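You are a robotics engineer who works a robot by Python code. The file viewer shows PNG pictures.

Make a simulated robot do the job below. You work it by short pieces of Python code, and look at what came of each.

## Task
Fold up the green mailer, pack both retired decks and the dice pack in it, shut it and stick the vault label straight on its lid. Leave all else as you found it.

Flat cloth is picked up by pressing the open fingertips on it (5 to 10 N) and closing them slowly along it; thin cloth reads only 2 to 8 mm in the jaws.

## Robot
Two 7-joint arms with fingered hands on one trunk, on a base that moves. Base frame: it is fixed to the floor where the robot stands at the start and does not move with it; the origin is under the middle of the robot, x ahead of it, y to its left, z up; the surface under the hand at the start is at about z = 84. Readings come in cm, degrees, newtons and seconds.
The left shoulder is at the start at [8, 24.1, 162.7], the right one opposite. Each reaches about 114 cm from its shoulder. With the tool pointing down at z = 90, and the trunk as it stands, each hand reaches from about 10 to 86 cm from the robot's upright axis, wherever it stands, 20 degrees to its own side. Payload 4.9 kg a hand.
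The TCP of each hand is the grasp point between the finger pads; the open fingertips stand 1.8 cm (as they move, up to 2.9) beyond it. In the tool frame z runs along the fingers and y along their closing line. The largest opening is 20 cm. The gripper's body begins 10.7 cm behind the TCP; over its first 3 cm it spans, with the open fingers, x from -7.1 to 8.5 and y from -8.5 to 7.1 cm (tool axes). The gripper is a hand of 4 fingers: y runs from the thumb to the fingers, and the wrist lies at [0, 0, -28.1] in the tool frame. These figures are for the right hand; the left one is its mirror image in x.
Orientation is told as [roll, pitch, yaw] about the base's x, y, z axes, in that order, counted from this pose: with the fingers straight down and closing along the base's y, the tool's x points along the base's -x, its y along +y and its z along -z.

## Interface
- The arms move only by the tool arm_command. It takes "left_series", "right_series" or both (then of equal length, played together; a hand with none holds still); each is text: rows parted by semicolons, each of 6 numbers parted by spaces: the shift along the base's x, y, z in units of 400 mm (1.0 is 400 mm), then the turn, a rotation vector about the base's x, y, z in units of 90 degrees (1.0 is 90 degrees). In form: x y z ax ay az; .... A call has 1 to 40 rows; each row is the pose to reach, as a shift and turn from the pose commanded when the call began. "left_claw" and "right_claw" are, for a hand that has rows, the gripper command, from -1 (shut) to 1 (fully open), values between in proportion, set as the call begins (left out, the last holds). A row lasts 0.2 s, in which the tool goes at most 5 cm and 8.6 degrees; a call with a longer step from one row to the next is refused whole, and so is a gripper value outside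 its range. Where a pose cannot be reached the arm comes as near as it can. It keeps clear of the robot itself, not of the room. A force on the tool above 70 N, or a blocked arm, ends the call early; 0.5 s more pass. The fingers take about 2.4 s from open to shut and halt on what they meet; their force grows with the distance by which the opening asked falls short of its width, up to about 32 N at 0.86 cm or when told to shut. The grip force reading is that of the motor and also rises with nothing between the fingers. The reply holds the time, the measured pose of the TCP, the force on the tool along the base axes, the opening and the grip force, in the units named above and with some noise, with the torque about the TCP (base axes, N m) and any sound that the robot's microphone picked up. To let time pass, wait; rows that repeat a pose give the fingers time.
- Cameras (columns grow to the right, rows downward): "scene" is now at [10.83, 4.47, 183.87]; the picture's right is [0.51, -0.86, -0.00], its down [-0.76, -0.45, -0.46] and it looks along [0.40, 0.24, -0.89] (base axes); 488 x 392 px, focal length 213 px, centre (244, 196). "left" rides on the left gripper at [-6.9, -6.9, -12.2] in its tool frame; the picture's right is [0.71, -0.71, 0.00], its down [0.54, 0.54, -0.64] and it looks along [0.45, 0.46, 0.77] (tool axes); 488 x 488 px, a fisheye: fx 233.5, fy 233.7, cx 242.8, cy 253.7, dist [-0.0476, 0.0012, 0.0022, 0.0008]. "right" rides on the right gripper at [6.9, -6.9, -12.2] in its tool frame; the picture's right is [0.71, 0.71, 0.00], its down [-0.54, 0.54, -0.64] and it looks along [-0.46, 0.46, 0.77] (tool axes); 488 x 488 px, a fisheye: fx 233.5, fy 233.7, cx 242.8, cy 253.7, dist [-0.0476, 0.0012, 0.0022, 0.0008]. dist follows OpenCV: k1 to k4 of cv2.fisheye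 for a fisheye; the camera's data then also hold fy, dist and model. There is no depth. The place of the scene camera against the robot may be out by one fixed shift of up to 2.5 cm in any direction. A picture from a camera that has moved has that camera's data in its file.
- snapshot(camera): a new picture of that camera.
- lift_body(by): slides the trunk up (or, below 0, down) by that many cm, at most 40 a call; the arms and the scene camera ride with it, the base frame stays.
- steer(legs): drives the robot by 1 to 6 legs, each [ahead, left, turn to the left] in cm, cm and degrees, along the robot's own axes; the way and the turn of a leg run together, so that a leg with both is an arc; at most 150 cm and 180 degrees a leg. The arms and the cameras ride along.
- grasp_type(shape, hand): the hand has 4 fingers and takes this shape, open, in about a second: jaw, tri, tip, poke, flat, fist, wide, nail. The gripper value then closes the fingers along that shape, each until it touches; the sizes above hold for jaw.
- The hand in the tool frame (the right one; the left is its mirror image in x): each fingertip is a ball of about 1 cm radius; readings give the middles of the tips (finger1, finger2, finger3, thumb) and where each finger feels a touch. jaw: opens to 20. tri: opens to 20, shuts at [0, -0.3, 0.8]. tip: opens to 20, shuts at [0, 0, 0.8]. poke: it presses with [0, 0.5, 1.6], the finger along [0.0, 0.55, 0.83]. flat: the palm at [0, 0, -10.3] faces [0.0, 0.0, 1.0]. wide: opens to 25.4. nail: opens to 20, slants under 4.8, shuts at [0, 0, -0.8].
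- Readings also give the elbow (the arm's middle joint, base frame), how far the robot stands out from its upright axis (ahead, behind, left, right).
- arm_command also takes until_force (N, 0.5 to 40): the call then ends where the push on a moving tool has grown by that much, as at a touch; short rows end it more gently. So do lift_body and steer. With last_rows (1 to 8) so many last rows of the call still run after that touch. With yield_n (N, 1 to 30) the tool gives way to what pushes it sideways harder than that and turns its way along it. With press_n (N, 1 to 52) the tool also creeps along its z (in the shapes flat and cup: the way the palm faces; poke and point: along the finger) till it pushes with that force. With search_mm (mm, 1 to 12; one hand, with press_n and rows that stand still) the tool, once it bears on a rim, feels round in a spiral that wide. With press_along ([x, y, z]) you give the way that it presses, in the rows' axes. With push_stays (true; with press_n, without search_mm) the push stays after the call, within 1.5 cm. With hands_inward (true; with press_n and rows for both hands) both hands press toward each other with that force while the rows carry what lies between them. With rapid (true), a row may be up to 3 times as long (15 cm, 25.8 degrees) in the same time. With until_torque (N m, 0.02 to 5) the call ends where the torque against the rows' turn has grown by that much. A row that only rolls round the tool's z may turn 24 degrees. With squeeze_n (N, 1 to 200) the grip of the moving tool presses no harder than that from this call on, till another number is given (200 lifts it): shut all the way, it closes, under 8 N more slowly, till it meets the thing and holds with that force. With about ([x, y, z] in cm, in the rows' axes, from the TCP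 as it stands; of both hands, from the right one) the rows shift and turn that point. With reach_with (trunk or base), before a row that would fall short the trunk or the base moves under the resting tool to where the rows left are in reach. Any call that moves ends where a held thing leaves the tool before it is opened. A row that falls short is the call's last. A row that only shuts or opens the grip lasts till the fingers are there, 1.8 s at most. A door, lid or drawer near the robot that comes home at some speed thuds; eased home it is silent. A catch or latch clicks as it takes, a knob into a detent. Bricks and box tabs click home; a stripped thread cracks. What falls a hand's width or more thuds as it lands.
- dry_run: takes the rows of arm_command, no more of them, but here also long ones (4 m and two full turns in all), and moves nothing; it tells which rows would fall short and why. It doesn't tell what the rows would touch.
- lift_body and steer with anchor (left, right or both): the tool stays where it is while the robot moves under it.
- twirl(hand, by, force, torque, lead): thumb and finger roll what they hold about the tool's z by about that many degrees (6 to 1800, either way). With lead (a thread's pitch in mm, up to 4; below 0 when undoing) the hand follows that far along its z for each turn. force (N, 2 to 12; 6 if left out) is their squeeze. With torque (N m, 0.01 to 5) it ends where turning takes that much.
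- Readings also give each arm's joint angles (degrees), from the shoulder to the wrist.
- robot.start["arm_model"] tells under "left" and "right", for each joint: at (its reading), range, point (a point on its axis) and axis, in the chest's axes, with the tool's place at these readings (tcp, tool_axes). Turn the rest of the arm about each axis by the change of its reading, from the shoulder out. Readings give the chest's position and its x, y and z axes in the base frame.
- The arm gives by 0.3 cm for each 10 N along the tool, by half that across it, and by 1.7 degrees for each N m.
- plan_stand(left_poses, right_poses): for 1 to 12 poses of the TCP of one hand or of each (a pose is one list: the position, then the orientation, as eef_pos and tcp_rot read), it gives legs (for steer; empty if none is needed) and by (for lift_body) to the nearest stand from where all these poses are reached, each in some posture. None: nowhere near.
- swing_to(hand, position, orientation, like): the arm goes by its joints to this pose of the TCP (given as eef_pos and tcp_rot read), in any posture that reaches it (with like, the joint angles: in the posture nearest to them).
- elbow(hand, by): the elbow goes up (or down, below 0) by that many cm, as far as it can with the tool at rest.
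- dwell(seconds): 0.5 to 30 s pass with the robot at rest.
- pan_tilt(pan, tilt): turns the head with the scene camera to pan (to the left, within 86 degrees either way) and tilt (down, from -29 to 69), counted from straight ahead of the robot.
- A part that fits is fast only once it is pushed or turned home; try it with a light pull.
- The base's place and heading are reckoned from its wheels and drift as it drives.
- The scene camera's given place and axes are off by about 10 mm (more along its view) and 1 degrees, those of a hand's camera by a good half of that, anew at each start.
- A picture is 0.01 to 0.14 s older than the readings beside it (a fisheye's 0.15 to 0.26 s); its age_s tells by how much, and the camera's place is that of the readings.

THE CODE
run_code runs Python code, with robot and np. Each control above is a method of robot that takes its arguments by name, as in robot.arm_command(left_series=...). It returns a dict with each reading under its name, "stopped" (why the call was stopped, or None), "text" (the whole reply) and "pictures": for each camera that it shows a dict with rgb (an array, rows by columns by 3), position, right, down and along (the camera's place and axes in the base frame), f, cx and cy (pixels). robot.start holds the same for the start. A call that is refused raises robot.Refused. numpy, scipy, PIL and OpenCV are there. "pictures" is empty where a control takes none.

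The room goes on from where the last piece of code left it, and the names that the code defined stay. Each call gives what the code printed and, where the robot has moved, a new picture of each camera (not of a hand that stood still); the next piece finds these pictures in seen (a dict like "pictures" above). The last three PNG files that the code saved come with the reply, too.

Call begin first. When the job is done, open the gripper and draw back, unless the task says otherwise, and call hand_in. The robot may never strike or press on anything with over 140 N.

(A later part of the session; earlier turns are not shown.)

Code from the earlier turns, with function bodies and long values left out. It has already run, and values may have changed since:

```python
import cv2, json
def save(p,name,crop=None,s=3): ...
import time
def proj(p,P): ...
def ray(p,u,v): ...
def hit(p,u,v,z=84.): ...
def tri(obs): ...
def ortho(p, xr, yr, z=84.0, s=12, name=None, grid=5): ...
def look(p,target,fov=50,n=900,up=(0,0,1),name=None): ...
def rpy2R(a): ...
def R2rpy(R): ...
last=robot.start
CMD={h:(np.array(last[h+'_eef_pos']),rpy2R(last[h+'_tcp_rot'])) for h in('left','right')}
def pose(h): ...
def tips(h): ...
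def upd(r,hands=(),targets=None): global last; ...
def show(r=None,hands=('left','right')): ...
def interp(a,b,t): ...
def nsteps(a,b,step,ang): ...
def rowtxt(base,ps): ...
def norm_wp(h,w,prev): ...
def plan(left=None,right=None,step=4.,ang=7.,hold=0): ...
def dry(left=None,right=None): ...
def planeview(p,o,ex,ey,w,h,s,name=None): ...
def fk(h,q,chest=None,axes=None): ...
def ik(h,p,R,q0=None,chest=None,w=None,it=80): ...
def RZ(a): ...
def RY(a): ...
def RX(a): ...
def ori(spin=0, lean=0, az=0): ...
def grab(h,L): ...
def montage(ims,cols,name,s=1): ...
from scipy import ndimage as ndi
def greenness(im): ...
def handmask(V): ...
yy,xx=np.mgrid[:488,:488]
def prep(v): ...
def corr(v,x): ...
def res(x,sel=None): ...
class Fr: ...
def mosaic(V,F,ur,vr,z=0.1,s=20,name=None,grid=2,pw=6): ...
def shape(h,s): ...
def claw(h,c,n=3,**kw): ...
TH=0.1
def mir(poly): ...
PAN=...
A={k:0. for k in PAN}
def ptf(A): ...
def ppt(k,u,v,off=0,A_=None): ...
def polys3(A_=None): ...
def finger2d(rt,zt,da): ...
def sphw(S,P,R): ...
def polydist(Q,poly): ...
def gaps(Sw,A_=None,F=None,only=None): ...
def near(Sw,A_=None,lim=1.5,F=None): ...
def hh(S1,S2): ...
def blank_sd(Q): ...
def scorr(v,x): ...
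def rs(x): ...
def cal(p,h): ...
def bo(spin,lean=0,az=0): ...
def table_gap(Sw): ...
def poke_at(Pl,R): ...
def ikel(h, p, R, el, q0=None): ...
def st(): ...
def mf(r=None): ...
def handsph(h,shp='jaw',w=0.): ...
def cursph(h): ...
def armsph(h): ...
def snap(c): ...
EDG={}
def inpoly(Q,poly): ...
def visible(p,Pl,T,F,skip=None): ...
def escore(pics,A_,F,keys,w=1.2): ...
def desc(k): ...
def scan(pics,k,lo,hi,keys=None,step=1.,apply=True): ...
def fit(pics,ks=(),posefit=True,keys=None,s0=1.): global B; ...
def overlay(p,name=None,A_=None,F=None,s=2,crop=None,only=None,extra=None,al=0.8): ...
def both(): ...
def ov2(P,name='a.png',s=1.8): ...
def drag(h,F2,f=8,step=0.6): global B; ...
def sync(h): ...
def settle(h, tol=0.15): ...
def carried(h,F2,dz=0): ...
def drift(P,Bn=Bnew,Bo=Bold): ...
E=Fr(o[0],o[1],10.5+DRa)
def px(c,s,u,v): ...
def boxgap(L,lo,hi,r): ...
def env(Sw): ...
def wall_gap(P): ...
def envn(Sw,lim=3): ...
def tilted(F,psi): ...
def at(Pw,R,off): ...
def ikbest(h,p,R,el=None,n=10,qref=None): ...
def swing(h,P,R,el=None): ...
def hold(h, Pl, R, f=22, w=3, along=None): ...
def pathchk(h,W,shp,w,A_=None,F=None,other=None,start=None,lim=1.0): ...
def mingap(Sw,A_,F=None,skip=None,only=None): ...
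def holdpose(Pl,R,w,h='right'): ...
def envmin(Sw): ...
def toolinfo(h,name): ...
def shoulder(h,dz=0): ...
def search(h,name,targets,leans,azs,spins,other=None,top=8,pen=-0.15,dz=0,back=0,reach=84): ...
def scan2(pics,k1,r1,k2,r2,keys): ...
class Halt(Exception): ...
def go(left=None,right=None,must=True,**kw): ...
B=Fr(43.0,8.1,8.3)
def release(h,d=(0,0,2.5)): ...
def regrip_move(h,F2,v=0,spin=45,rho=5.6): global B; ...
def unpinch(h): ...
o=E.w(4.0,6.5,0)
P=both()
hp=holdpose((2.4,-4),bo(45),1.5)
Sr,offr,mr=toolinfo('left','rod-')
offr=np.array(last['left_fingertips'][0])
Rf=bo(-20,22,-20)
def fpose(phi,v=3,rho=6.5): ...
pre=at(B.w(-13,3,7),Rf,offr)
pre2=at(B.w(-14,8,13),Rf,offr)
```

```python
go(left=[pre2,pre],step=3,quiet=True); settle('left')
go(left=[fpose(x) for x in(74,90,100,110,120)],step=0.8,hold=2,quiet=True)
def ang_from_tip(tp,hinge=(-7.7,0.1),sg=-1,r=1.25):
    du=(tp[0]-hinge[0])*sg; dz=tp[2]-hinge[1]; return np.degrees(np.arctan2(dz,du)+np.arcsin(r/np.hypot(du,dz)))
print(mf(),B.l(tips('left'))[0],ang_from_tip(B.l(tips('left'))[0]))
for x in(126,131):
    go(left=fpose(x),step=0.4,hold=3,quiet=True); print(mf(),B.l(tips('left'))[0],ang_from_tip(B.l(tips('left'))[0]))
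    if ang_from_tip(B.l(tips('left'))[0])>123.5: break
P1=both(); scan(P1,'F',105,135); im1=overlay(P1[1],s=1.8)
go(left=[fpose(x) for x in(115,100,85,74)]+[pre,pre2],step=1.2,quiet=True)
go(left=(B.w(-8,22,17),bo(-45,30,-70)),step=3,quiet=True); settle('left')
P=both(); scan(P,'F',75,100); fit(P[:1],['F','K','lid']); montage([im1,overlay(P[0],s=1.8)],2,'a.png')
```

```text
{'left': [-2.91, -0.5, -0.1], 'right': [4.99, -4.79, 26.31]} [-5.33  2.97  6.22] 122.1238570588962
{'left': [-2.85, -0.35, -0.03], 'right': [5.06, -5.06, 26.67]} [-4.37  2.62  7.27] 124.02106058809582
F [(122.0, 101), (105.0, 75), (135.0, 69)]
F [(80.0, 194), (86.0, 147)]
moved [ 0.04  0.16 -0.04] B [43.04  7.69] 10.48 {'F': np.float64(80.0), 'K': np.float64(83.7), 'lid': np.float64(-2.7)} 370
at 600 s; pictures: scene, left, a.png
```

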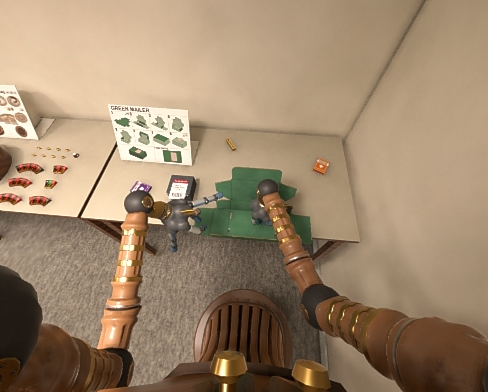

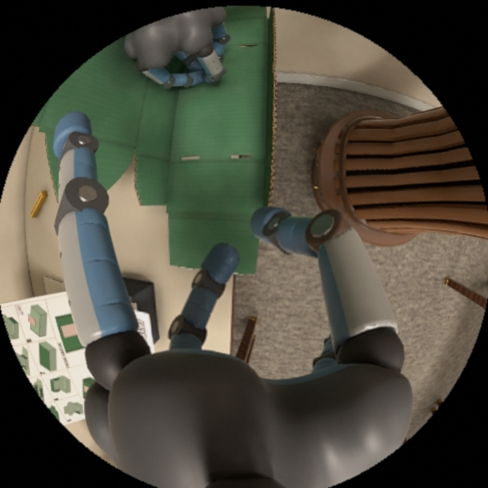

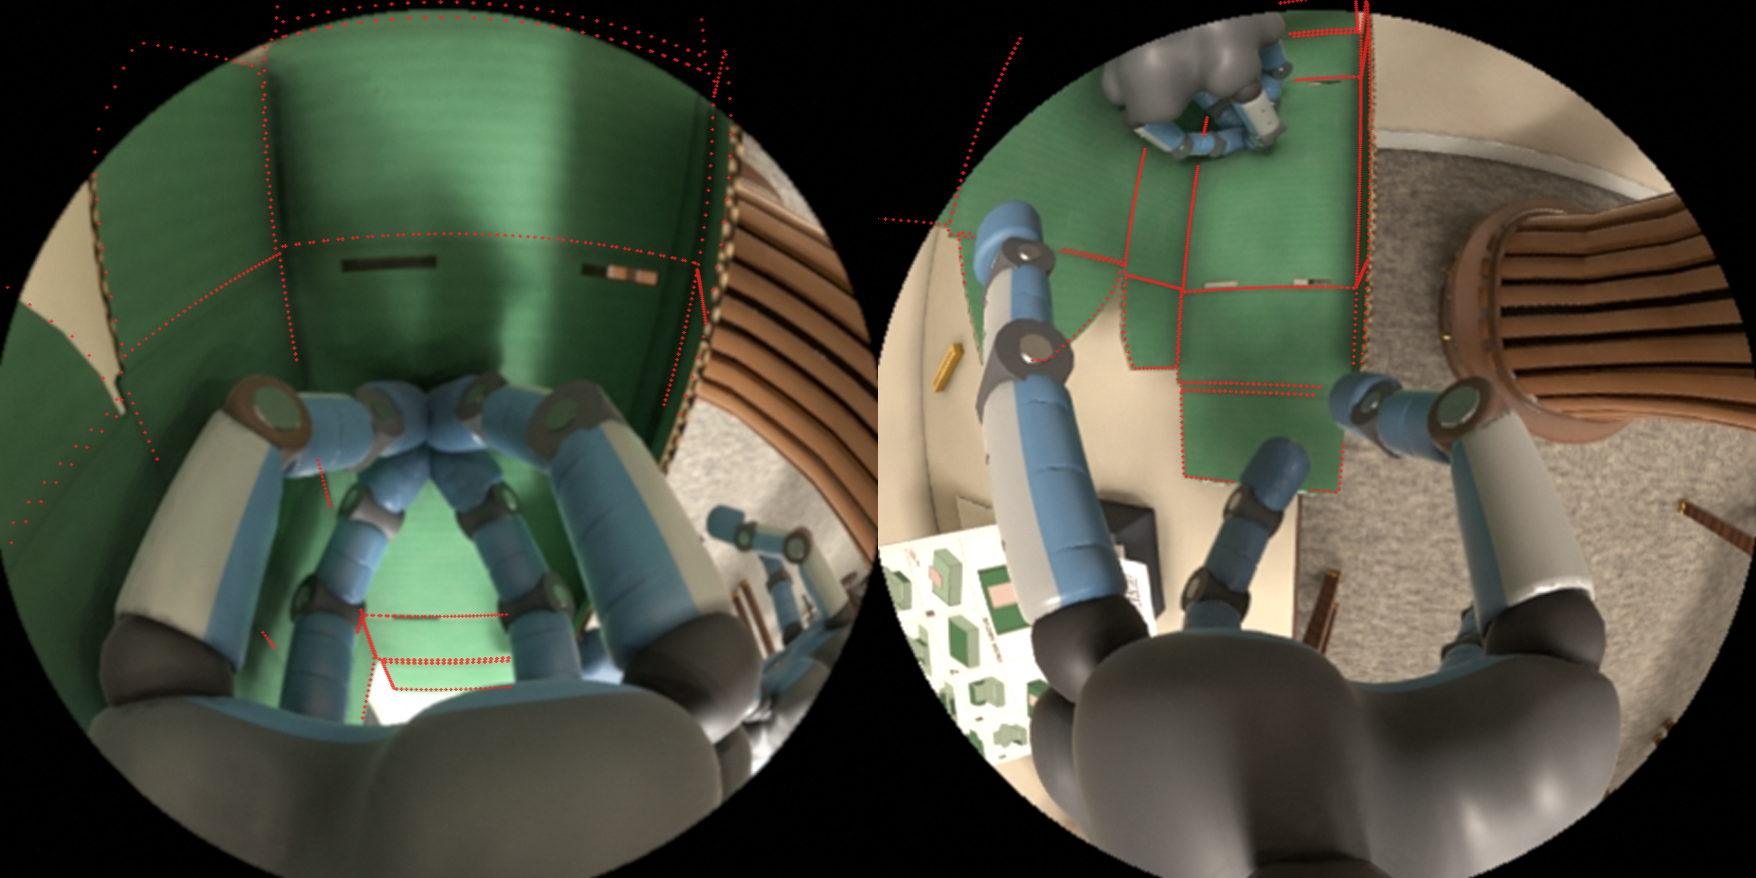

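```python
release('right',(0,0,1.2))
claw('right',-1,n=6,squeeze_n=8)
hold('right',(3.2,-4),bo(45),26,w=0)
go(left=(B.w(-14,22,18),bo(-45,40,-30)),quiet=True)
shape('left','jaw'); claw('left',-1,n=14,squeeze_n=8); print(last['left_fingertips'])
S0j=handsph('left','jaw',0)
def contact_pose(Sx,R,Pl,nrm,a,keys,F=None):
    # TCP on the line Pl + t*nrm so that the hand just touches the panels
    F=F or B; lo,hi=-1.,8.
    for t in np.arange(8,-1,-0.05):
        if mingap(sphw(Sx,F.w(np.array(Pl)+t*np.array(nrm)),R),a,F,only=keys).min()<0: break
    return (F.w(np.array(Pl)+t*np.array(nrm)),R)
def onpanel(Sx,R,k,u,v,a,keys=None,side=-1):
    p0=ppt(k,u,v,0,a); n=ppt(k,u,v,side,a)-p0; return contact_pose(Sx,R,p0,n,a,keys or [k])
Rf=bo(-10-45,55,-10)
def fpose(phi,v=4,rho=6.3): return onpanel(S0j,Rf,'F',-7.7-rho,v,dict(A,F=phi))
for phi in(80,100,134): Sw=sphw(S0j,*fpose(phi)); print(B.l(fpose(phi)[0]),near(Sw,dict(A,F=phi),2),envn(Sw),hh(Sw,cursph('right')))
print(near(cursph('right'),dict(A,F=136)))
pre=(B.w(-14,4,8),Rf); pre2=(B.w(-15,10,13),Rf)
pathchk('left',[pre2,pre],'jaw',0,lim=3); dry(left=[pre2,pre,fpose(90),fpose(134)]);
```

```text
STOPPED: stopped in row 2 (right hand): the held thing left the tool; the commanded pose is now the measured one
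hold [-4.17, -1.56, 21.51] [[2.4, -4.6, 1.5], [2.4, -3.1, 1.5], [3.9, -3.0, 1.6], [3.9, -4.4, 1.4]]
[[-1.09, -0.11, 1.02], [0.01, 0.92, 0.96], [1.13, -0.05, 1.0], [-0.02, -1.14, 0.85]]
[-11.26   4.     5.87] {'F': (-0.03, 12.4, [-15.0, 5.2, -1.2])} {} 8.011335186358947
[-8.97  4.    6.72] {'F': (-0.03, 12.9, [-14.3, 4.5, -1.2])} {} 5.812951483684362
[-4.94  4.    6.19] {'F': (-0.05, 2.9, [-13.5, 4.6, -1.2])} {} 2.2161611047871843
{'base': (0.19, 2.9, [2.6, -4.5, 1.6]), 'F': (0.5, 0.9, [-17.5, -7.5, 0.2]), 'K': (0.22, 20.9, [14.4, -0.1, 1.6]), 'lid': (0.32, 20.8, [15.4, -0.0, 1.6])}
{'F': (2.44, 12.9, 1)}
every row is in reach
left fingertips at the last pose, as now bent (base frame): [[38.6, 9.9, 90.3], [38.6, 11.4, 90.3], [37.7, 11.5, 89.1], [37.7, 10.0, 89.2]]
at 619 s; pictures: scene, right, left
```

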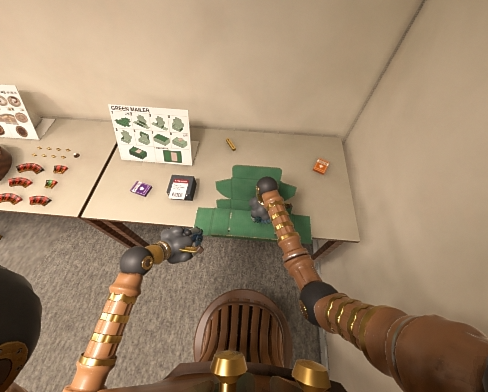

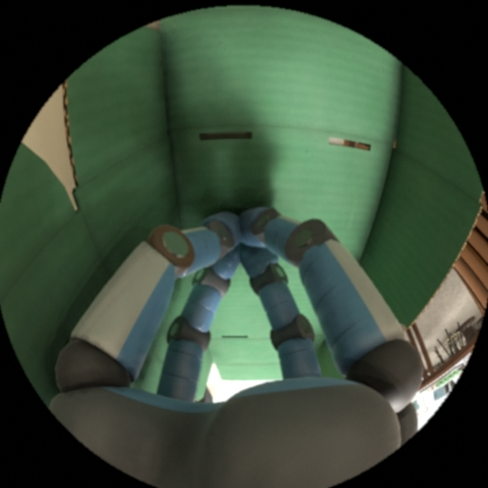

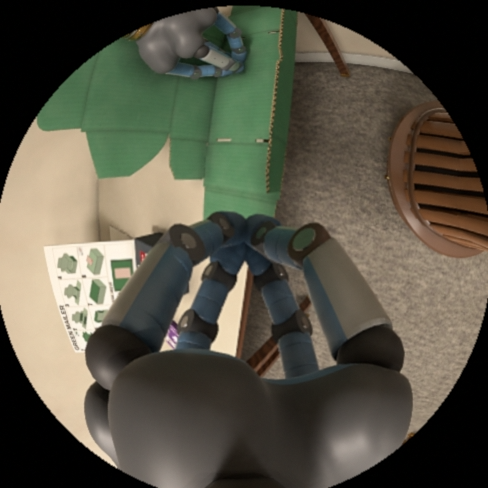

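```python
go(left=[pre2,pre],step=3,quiet=True); settle('left')
go(left=[fpose(x) for x in(76,90,100,110,120,128,135)],step=0.8,hold=6,quiet=True); print(mf())
P1=both(); scan(P1,'F',115,145); im1=overlay(P1[1],s=1.8)
go(left=[fpose(x) for x in(120,100,85,74)]+[pre,pre2],step=1.2,quiet=True)
go(left=(B.w(-3,22,17),bo(-45,30,-80)),left_claw=0.8,step=3,quiet=True); settle('left')
P=both(); scan(P,'F',75,100); fit(P[:1],['F','K','lid']); montage([im1,overlay(P[0],s=1.8)],2,'a.png')
```

```text
{'left': [-4.71, -0.58, 2.15], 'right': [-3.27, -0.68, 26.24]}
F [(133.0, 154), (117.0, 58), (143.0, 51)]
F [(99.0, 201), (84.0, 27), (79.0, 26)]
moved [0.6  0.   0.16] B [43.63  7.8 ] 10.64 {'F': np.float64(94.7), 'K': np.float64(84.0), 'lid': np.float64(-2.7)} 546
at 637 s; pictures: scene, left, a.png
```

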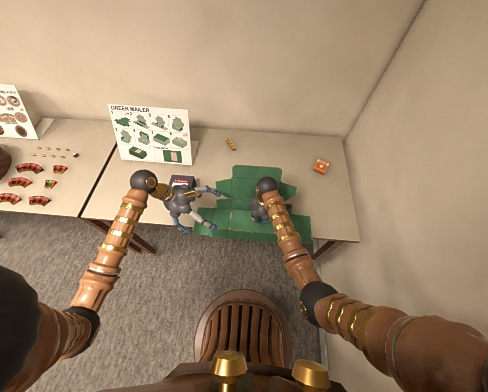

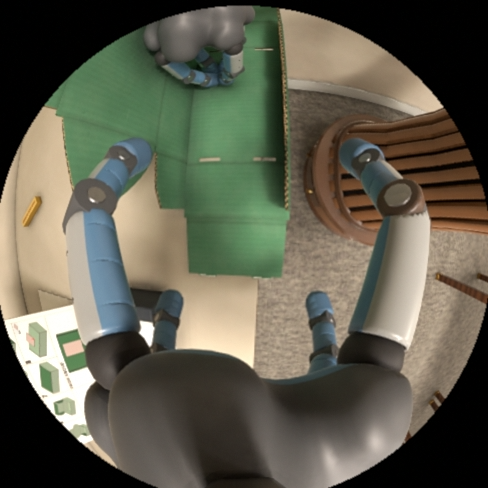

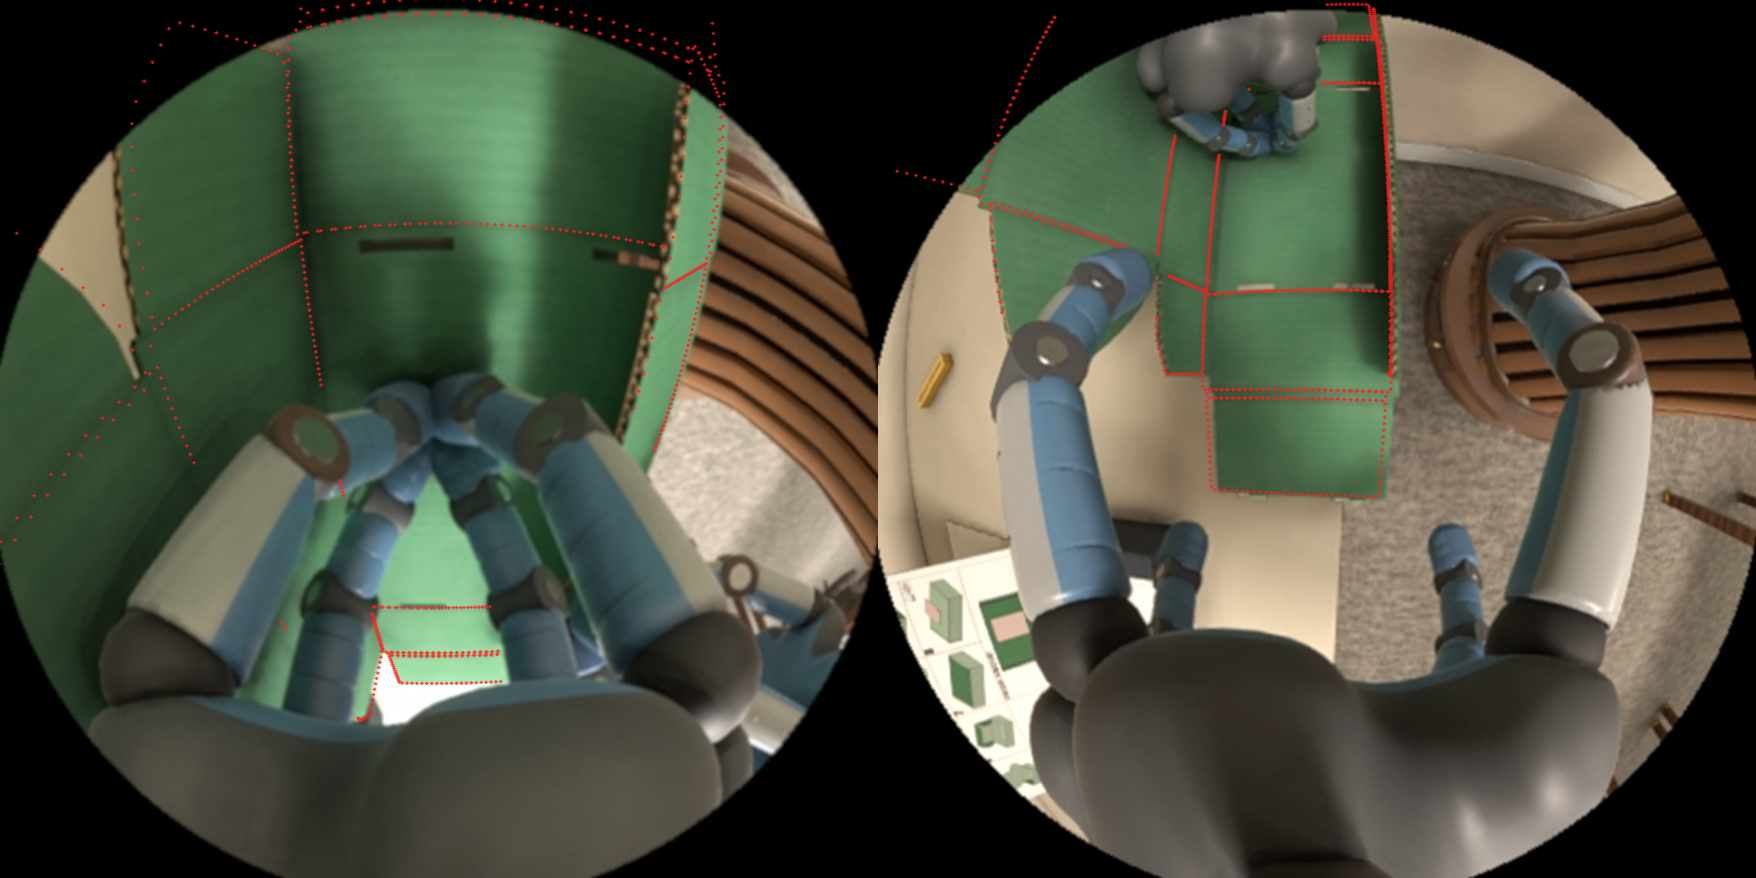

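```python
E_=[]
for su in(1,-1):
  for sv in(1,-1):
    for v in(10.97,11.5):
        for u in np.arange(2.7,5.6,0.35): E_.append([su*u,sv*v,TH,1,0,0])
    for u in(2.5,5.65):
        for v in(11.1,11.17,11.23,11.3,11.37): E_.append([su*u,sv*v,TH,0,1,0])
EDG['base']=np.vstack([EDG['base'],E_])
def fit2(pics,ks=(),posefit=True,keys=None,n=3,spread=1.):
    # several starts, keep the best
    global B
    B0,A0=B,dict(A); best=None; rng=np.random.default_rng(0)
    import io,contextlib
    for i in range(n):
        B=B0; A.update(A0)
        if i:
            if posefit: B=Fr(*B0.w(*(rng.normal(size=2)*0.3*spread),0)[:2],B0.a+rng.normal()*0.5*spread)
            for k in ks: A[k]=A0[k]+rng.normal()*3*spread
        with contextlib.redirect_stdout(io.StringIO()): fit(pics,ks,posefit,keys)
        s=escore(pics,A,B,keys or list(PAN)); print(int(s),B.o[:2],round(B.a,1),{k:round(float(A[k]),1) for k in ks})
        if best is None or s>best[0]: best=(s,B,dict(A))
    B=best[1]; A.update(best[2])
release('right'); go(right=(B.w(1.5,-5,14),None),quiet=True,step=2)
go(right=(B.w(-2,-22,18),bo(45,25,70)),right_claw=0.8,quiet=True); settle('right')
B=Fr(43.1,7.7,10.5); A['F']=97
P=both(); fit2(P,['F','K','lid'],n=5); ov2(P,s=2)
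```

```text
945 [43.6   8.07] 10.8 {'F': 94.9, 'K': 82.6, 'lid': -1.3}
1041 [42.95  7.8 ] 10.7 {'F': 100.0, 'K': 81.0, 'lid': -1.6}
962 [43.53  8.11] 10.5 {'F': 95.5, 'K': 82.4, 'lid': -1.8}
967 [43.55  8.13] 10.6 {'F': 95.3, 'K': 83.0, 'lid': -2.6}
930 [43.3   7.87] 10.0 {'F': 97.7, 'K': 82.0, 'lid': -1.9}
at 643 s; pictures: scene, right, a.png
```

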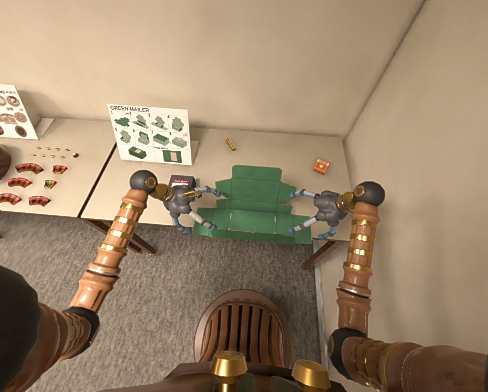

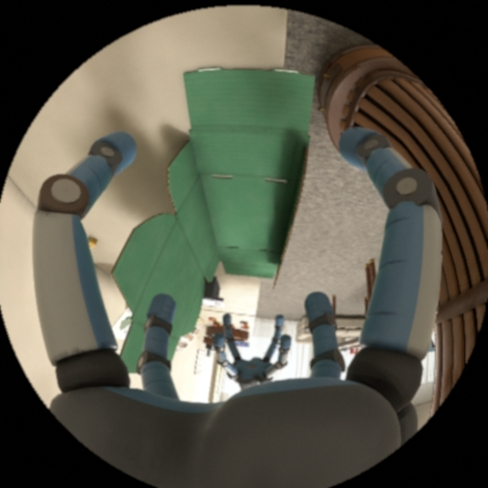

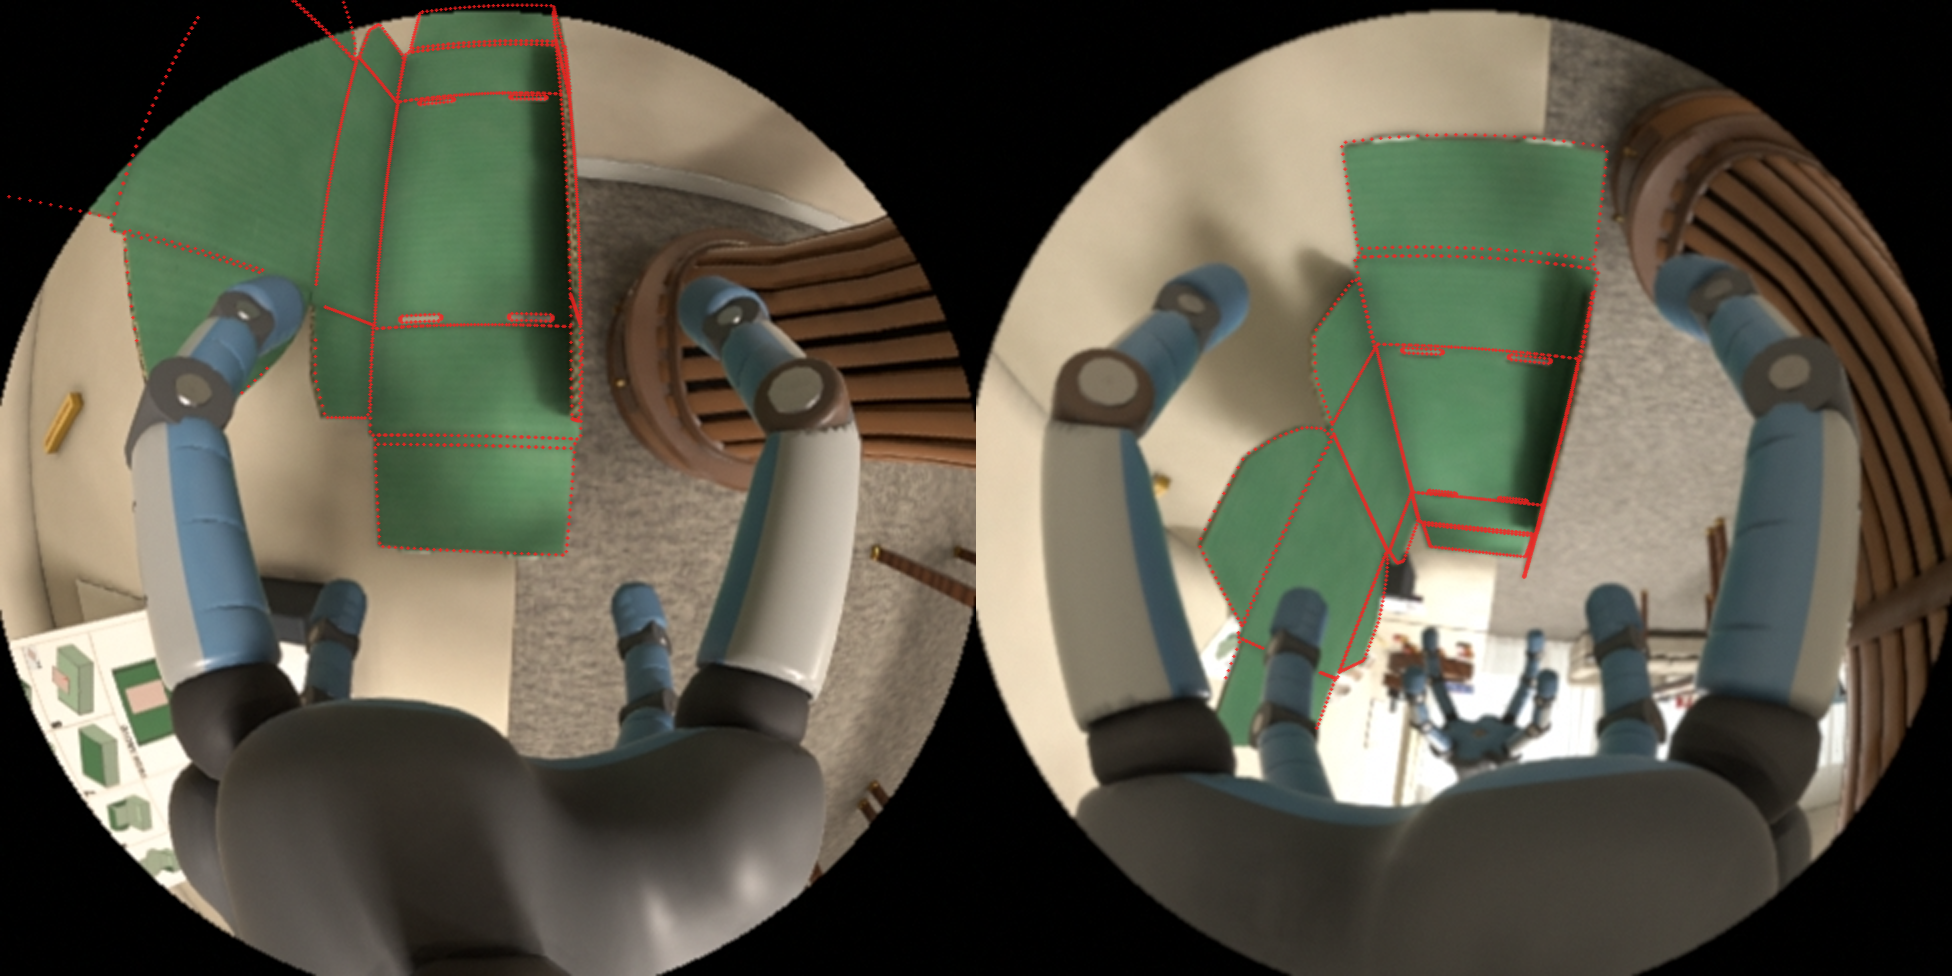

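```python
go(right=(B.w(1,-26,12),bo(45)),right_claw=-0.75,quiet=True,hold=6); settle('right')
hold('right',(1.2,-25.8),bo(45),26,w=2.5)
claw('left',1,n=6,squeeze_n=200)
S,off,m=toolinfo('left','jawT'); offb=off+np.array([0,0,-3.0])
def kpose(k,l,f):
    a=dict(A,K=k,lid=l,DL=f); R=bo(np.interp(k,[60,130],[335,320])-75,75,-75); return at(B.w(ppt('DL',25,17.8,-1.3,a)),R,offb)
pathK=[kpose(*x) for x in((75,-2,0),(81,-2,0),(90,2,8),(100,5,17),(110,5,17),(120,5,17),(126,5,17))]
k0=pathK[0]; preK=(k0[0]-k0[1][:,2]*5.5+[0,0,1],k0[1]); mid=(B.w(6,30,24),bo(-90,55,-80))
pathchk('left',[mid,preK,k0],'jaw',20,lim=4); print(near(sphw(S,*pathK[-1]),dict(A,K=131,lid=10,DL=12),3))
dry(left=[mid,preK]+pathK);
```

```text
hold [-3.07, -1.54, 20.76] [[-0.3, -27.4, 1.6], [-0.4, -24.1, 1.6], [2.7, -24.3, 1.6], [2.8, -27.4, 1.6]]
{'DL': (1.54, 32.7, 2)}
{'DL': (0.91, 32.9, [23.8, 14.7, -2.1])}
every row is in reach
left fingertips at the last pose, as now bent (base frame): [[40.2, 19.4, 111.0], [54.0, 26.4, 109.5], [50.9, 29.4, 94.5], [37.1, 22.4, 96.0]]
at 655 s; pictures: scene, right, left
```

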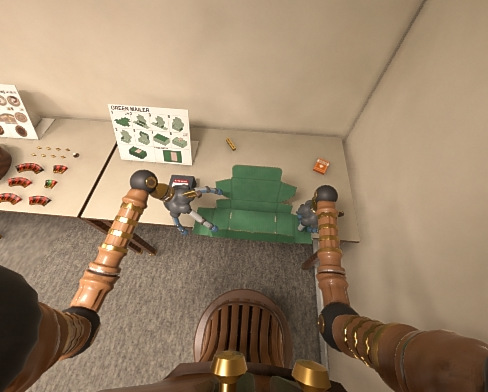

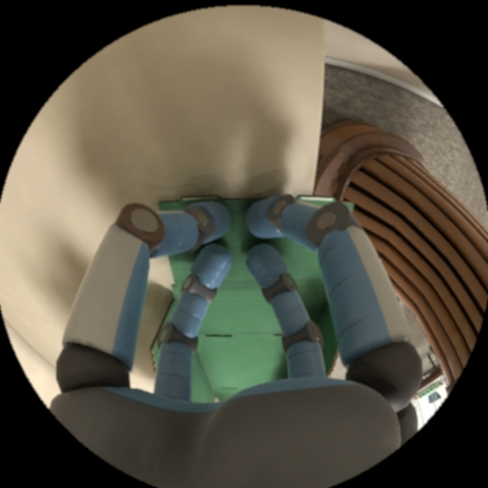

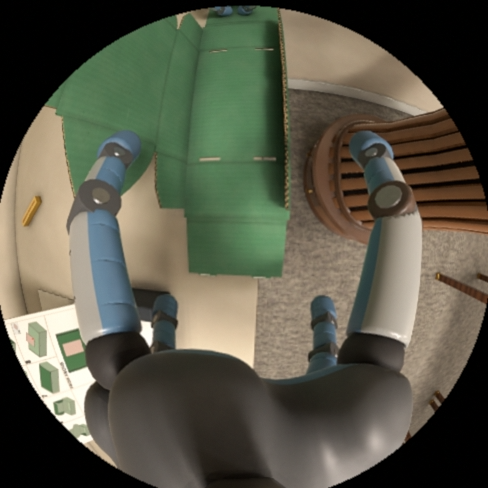

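```python
pathK[-1]=kpose(127,5,17)
go(left=[mid,preK],step=3,quiet=True); settle('left')
go(left=pathK,step=1,hold=6,quiet=True); print(mf(),last.get('left_touch'))
go(left=[pathK[i] for i in(4,3,2,1)],step=1.2,hold=2,quiet=True); print(last.get('left_touch'))
t1=(CMD['left'][0]-CMD['left'][1][:,2]*7+[0,0,3],None); vL=(B.w(2,27,19),bo(-45,55,-90))
go(left=[t1,vL],step=3,quiet=True); settle('left')
A['K']=92; P=both(); fit2(P[:1],['F','K','lid','DL'],n=4); overlay(P[0],'a.png',s=2.5); st()
```

```text
{'left': [0.4, 0.29, 0.97], 'right': [0.27, -0.05, 25.1]} [None, None, None, [0.59, -11.83, 1.63]]
None
668 [42.76  7.76] 10.3 {'F': 100.0, 'K': 98.0, 'lid': 1.4, 'DL': 0.0}
685 [42.89  7.75] 10.7 {'F': 105.7, 'K': 99.4, 'lid': -0.5, 'DL': 5.9}
661 [42.79  7.77] 10.4 {'F': 106.5, 'K': 98.1, 'lid': 1.1, 'DL': -0.3}
630 [42.68  7.78] 9.8 {'F': 106.5, 'K': 97.6, 'lid': 2.2, 'DL': -0.2}
left B [ 1.87 27.11 19.03] q [46.4, 9.4, -19.4, 86.4, 56.8, -114.1, 33.8] elbow [1.94, 31.82, 119.63] wall 83.5
right B [  1.52 -25.68   2.28] q [-18.5, 1.0, 20.5, 88.9, -0.2, -89.5, -137.8] elbow [8.03, -22.97, 118.49] wall 28.5
at 683 s; pictures: scene, left, a.png
```

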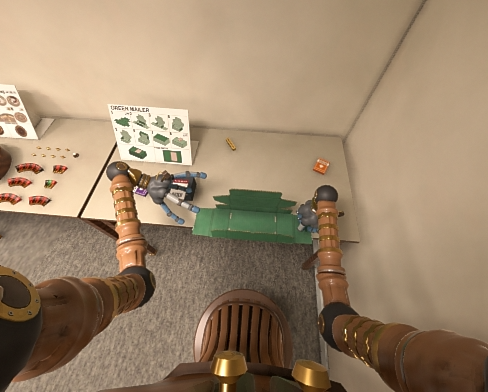

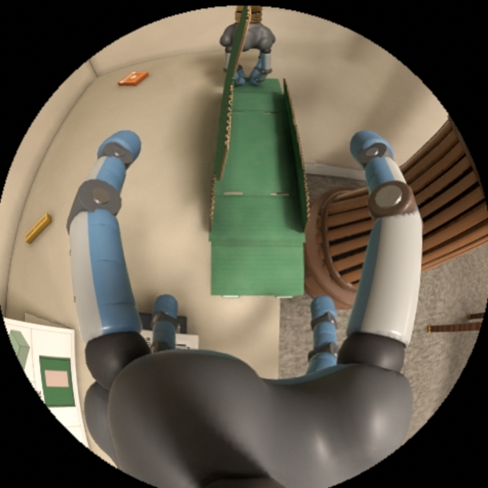

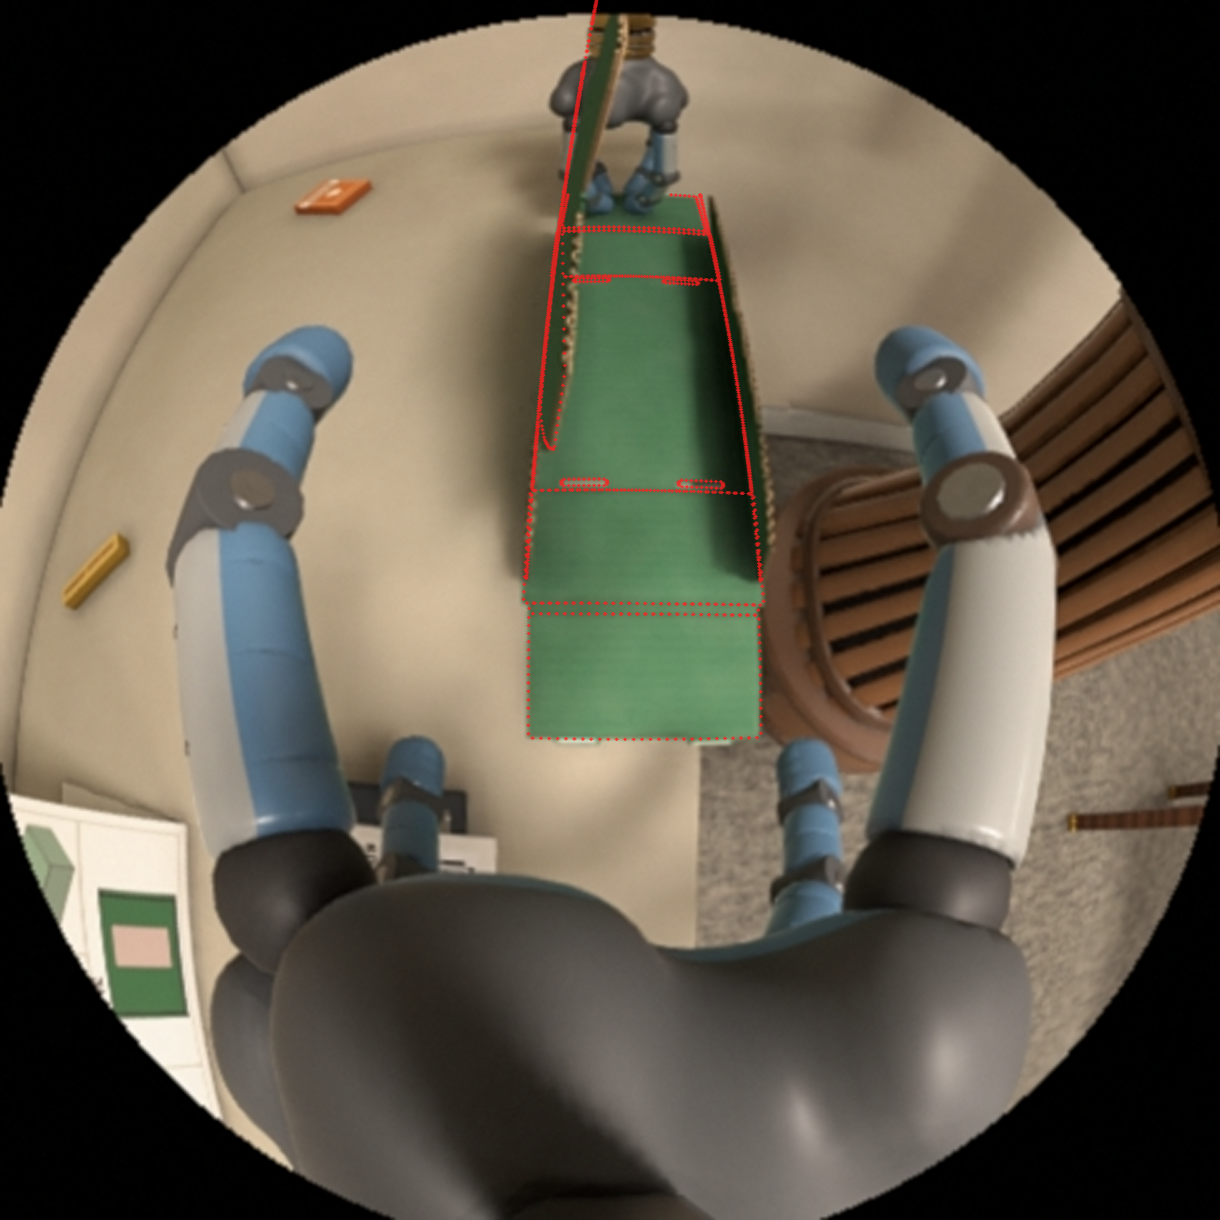

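```python
A.update(F=99,K=98.5,lid=1,DL=1); B=Fr(42.85,7.75,10.5)
def kback(k,l=0,f=0):
    a=dict(A,K=k,lid=l,DL=f); R=bo(335-80,75,-80); return at(B.w(ppt('DL',25,17.8,1.3,a)),R,offb)
k0=kback(106); preK=(k0[0]-k0[1][:,2]*5.5,k0[1]); mid=(B.w(6,30,24),bo(-90,60,-80))
pathchk('left',[mid,preK,k0],'jaw',20,lim=4)
go(left=[mid,preK],step=3,quiet=True); settle('left')
go(left=[k0,kback(95),kback(85),kback(72,-2,-5)],step=1,hold=4,quiet=True); print(mf(),last.get('left_touch'))
P1=both(); A.update(K=76,lid=-4,DL=-8); fit2(P1[:1],['K','lid','DL'],posefit=False,n=3); im1=overlay(P1[0],s=1.8)
go(left=[kback(85),kback(95),kback(102)],step=1,hold=4,quiet=True); print(last.get('left_touch'))
P=both(); A.update(K=90,lid=0,DL=0); fit2(P[:1],['K','lid','DL'],posefit=False,n=4); montage([im1,overlay(P[0],s=1.8)],2,'a.png')
```

```text
{'lid': (3.79, 32.9, 2), 'DL': (1.65, 32.9, 2)}
{'left': [-0.38, 0.2, -0.19], 'right': [-0.94, -0.9, 25.42]} None
139 [42.85  7.75] 10.5 {'K': 83.0, 'lid': -1.3, 'DL': -7.8}
136 [42.85  7.75] 10.5 {'K': 82.7, 'lid': -0.3, 'DL': -8.2}
134 [42.85  7.75] 10.5 {'K': 82.6, 'lid': 0.1, 'DL': -8.5}
None
308 [42.85  7.75] 10.5 {'K': 105.0, 'lid': -1.0, 'DL': -2.0}
306 [42.85  7.75] 10.5 {'K': 105.4, 'lid': -0.4, 'DL': -4.1}
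312 [42.85  7.75] 10.5 {'K': 105.3, 'lid': -1.6, 'DL': -1.9}
278 [42.85  7.75] 10.5 {'K': 100.9, 'lid': 1.8, 'DL': 3.5}
at 696 s; pictures: scene, left, a.png
```

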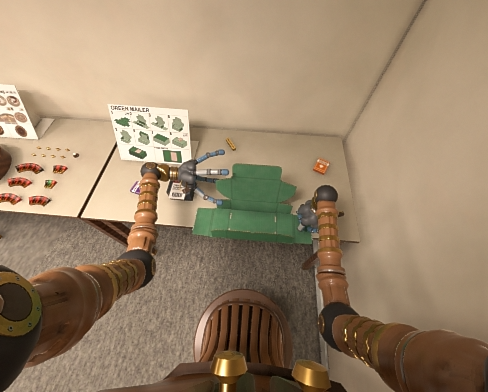

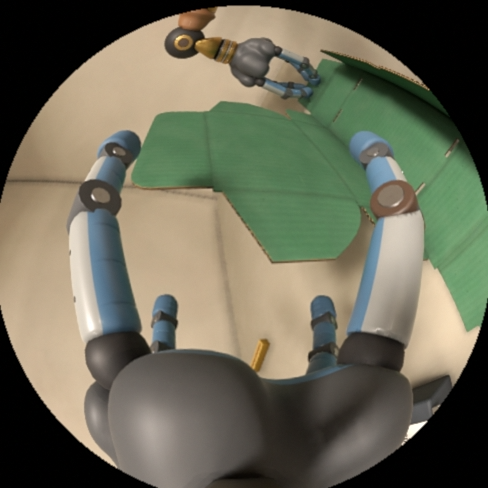

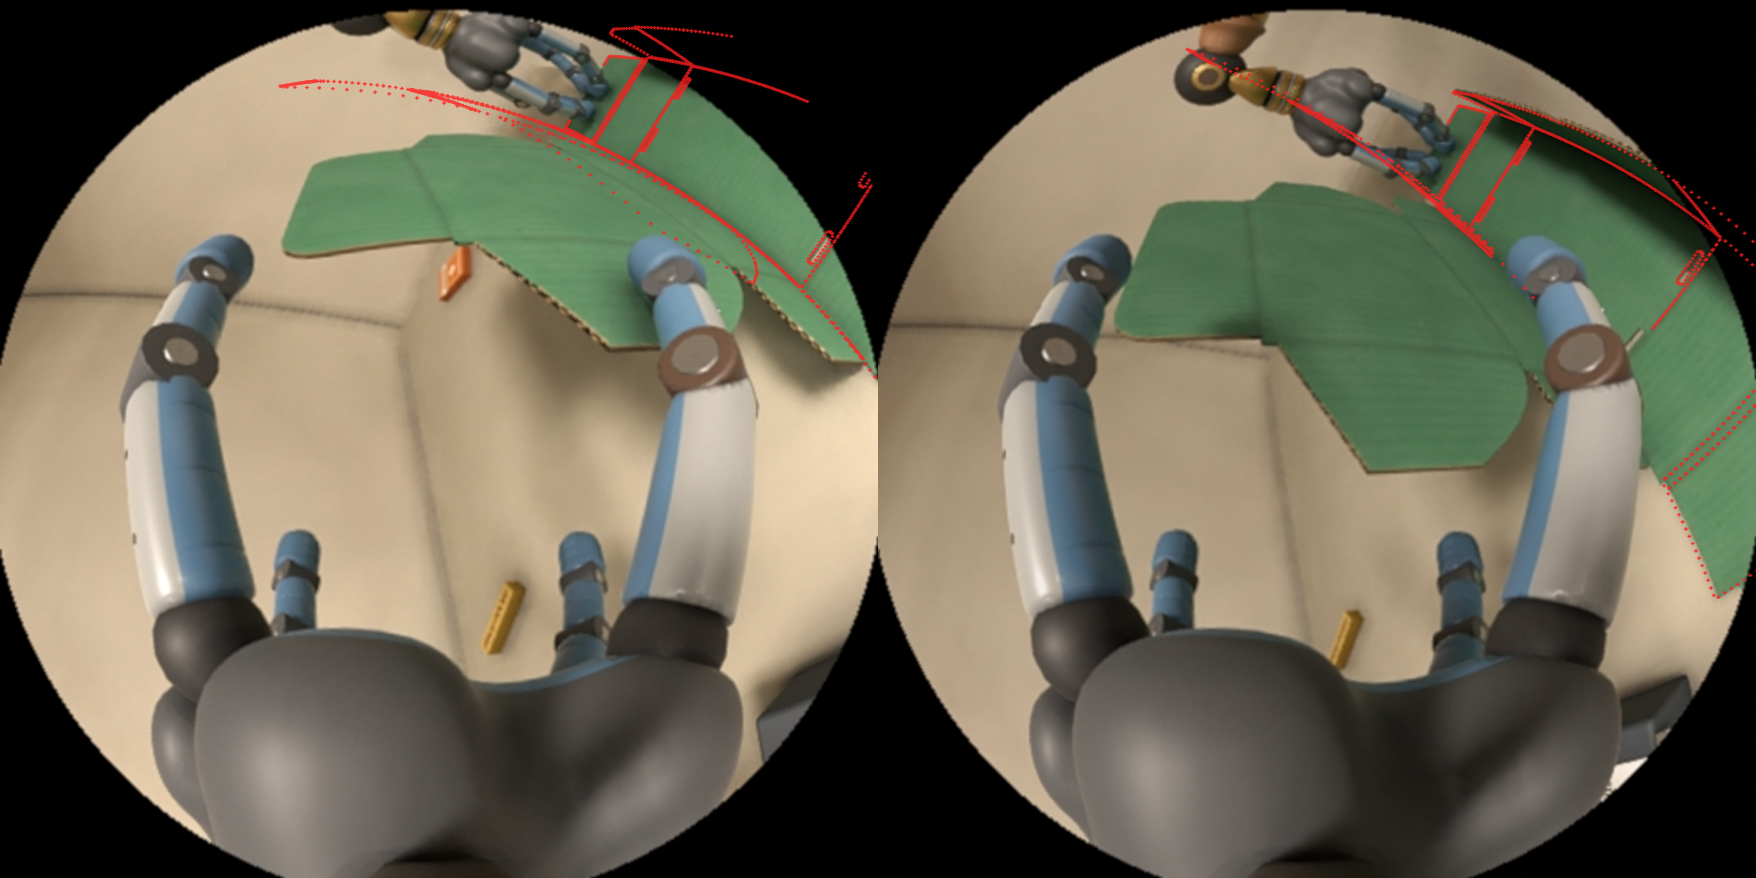

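```python
def prep_sil(p):
    if 'gm' in p: return
    g=greenness(p['g']); im=p['g']
    gm=(g>0.15)&(im[...,1]>im[...,2]*1.12); gm=ndi.binary_closing(gm,iterations=1)
    occ=np.zeros(gm.shape,np.uint8)
    for s in p['occ']:
        d=s[:3]-p['position']; L=np.linalg.norm(d); d/=L; a=np.cross(d,[0.1,0.2,1]); a/=np.linalg.norm(a); b=np.cross(d,a); t=np.linspace(0,2*np.pi,14)[:-1]
        al=np.arcsin(min((s[3]+0.45)/L,0.99)); Q=p['position']+10*(np.cos(al)*d+np.sin(al)*(np.cos(t)[:,None]*a+np.sin(t)[:,None]*b))
        uv=proj_all(p,Q)
        if (d@p['along'])>0.0 and np.abs(uv).max()<3000: cv2.fillConvexPoly(occ,np.round(uv).astype(np.int32),1)
    val=~((occ>0)&~gm)
    if p['hand']!='scene': val&=(np.hypot(xx-243,yy-253.7)<241)&(yy<(385 if p['hand']=='right' else 350))
    p['gm']=gm; p['val']=val
def proj_all(p,P):
    if p.get('model')!='fisheye': return proj(p,P)
    d=np.asarray(P)-p['position']; x=d@p['right']; y=d@p['down']; z=d@p['along']; r=np.hypot(x,y)+1e-12; th=np.arctan2(r,z); k=p['dist']; t2=np.minimum(th,1.3)
    thd=th*(1+k[0]*t2**2+k[1]*t2**4+k[2]*t2**6+k[3]*t2**8)
    return np.stack([p['f']*thd*x/r+p['cx'],p['fy']*thd*y/r+p['cy']],-1)
OUT={k:np.vstack([np.linspace([*a,TH],[*b,TH],max(2,int(np.hypot(a[0]-b[0],a[1]-b[1])/2)+1),endpoint=False) for a,b in zip(PAN[k][3],PAN[k][3][1:]+PAN[k][3][:1])]) for k in PAN}
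def sil(pics,A_,F):
    T=ptf(A_); Ws=[F.w(OUT[k]@T[k][0].T+T[k][1]) for k in PAN]; n=np.cumsum([0]+[len(w) for w in Ws]); W=np.vstack(Ws); s=0
    for p in pics:
        prep_sil(p); uv=np.round(proj_all(p,W)*8).astype(np.int32); m=np.zeros(p['gm'].shape,np.uint8)
        for i in range(len(Ws)): cv2.fillPoly(m,[uv[n[i]:n[i+1]]],1,8,3)
        s+=(((m>0)!=p['gm'])&p['val']).sum()
    return s
_es=escore
def escore(pics,A_,F,keys,w=1.2): return _es(pics,A_,F,keys,w)-0.12*sil(pics,A_,F)
t0=time.time(); A.update(K=75,lid=0,DL=0); fit2(P[:1],['K','lid','DL'],posefit=False,n=2); print(time.time()-t0); im1=overlay(P[0],s=1.8)
# push forward again, only to upright, and see whether it stays
go(left=(CMD['left'][0]-CMD['left'][1][:,2]*5.5,None),step=2,quiet=True)
k0=kpose(A['K']-7,0,0); preK=(k0[0]-k0[1][:,2]*5.5+[0,0,1],k0[1])
dry(left=[preK,k0]);
montage([im1],1,'a.png')
```

```text
216 [42.85  7.75] 10.5 {'K': 78.0, 'lid': 0.7, 'DL': 2.3}
223 [42.85  7.75] 10.5 {'K': 78.4, 'lid': 0.3, 'DL': 1.9}
1.5645089149475098
every row is in reach
left fingertips at the last pose, as now bent (base frame): [[60.7, 23.7, 113.6], [73.6, 31.2, 109.1], [67.7, 32.6, 94.7], [55.0, 25.2, 99.3]]
at 697 s; pictures: scene, left, a.png
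```

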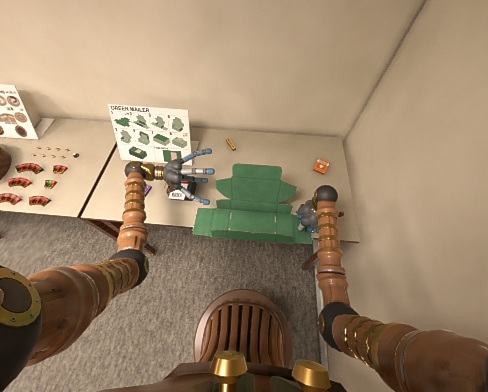

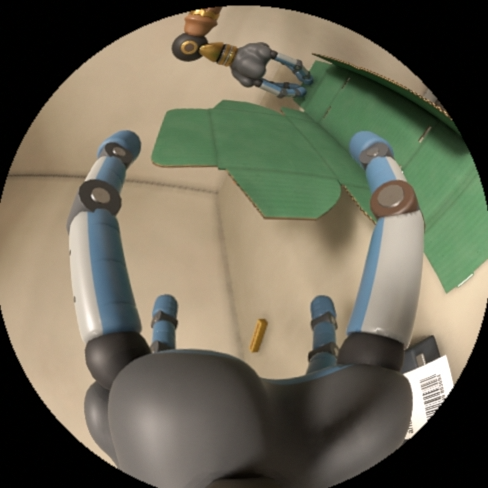

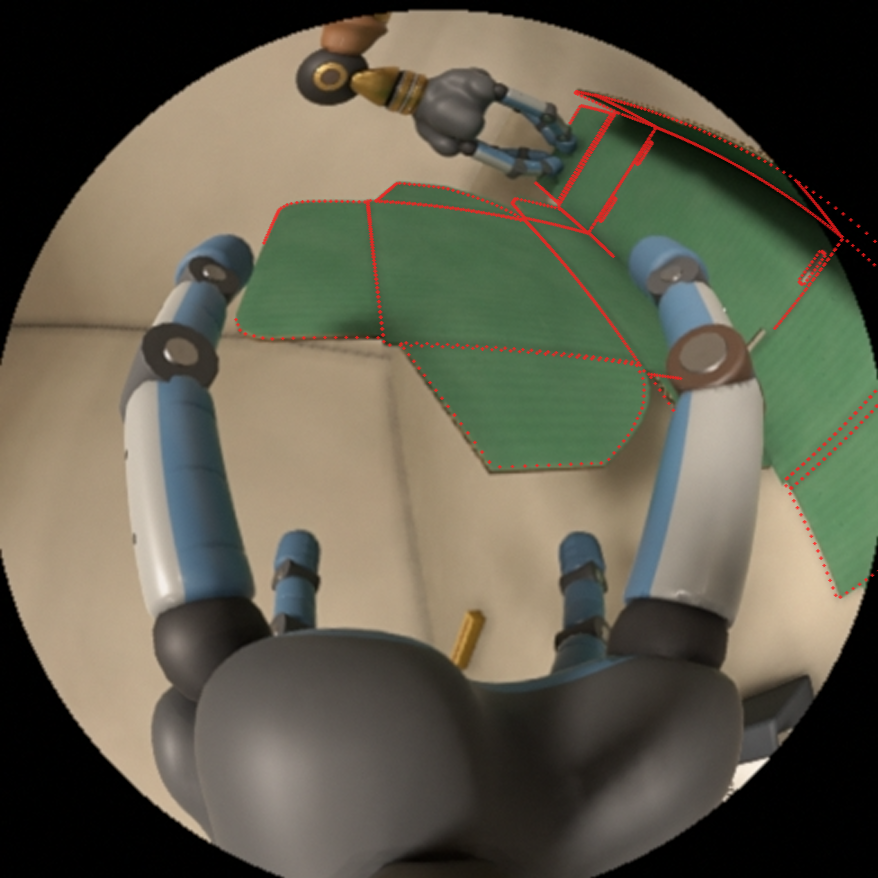

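```python
A.update(DL=1)
go(left=[preK],step=2,quiet=True); settle('left')
pathK=[k0]+[kpose(*x) for x in((79,0,0),(90,2,8),(100,5,17),(110,5,17),(118,5,17),(123,5,17))]
go(left=pathK,step=1,hold=5,quiet=True); print(mf(),last.get('left_touch'))
go(left=[pathK[i] for i in(4,3,2,1)],step=1.2,hold=2,quiet=True); print(last.get('left_touch'))
t1=(CMD['left'][0]-CMD['left'][1][:,2]*7+[0,0,3],None); vL=(B.w(-5,27,19),bo(-45,50,-80))
go(left=[t1,vL],step=3,quiet=True); settle('left')
A['K']=92; P=both(); fit2(P[:1],['F','K','lid','DL'],n=3); overlay(P[0],'a.png',s=2.5); st()
```

```text
{'left': [0.55, 0.18, 0.61], 'right': [-1.12, -0.83, 26.01]} [None, None, None, [0.16, -12.04, 0.82]]
None
285 [42.84  7.79] 10.8 {'F': 100.0, 'K': 101.0, 'lid': -0.4, 'DL': 2.1}
279 [42.84  7.77] 10.8 {'F': 100.0, 'K': 99.4, 'lid': 2.1, 'DL': 2.2}
239 [42.79  7.74] 10.6 {'F': 100.1, 'K': 104.4, 'lid': -5.6, 'DL': 0.8}
left B [-4.75 26.9  19.06] q [50.9, -4.1, -15.0, 103.3, 49.3, -114.9, 25.8] elbow [-3.77, 23.46, 118.25] wall 76.2
right B [  1.54 -25.74   2.23] q [-18.5, 1.1, 20.5, 88.7, -0.2, -89.5, -137.7] elbow [7.96, -22.95, 118.52] wall 28.5
at 716 s; pictures: scene, left, a.png
```

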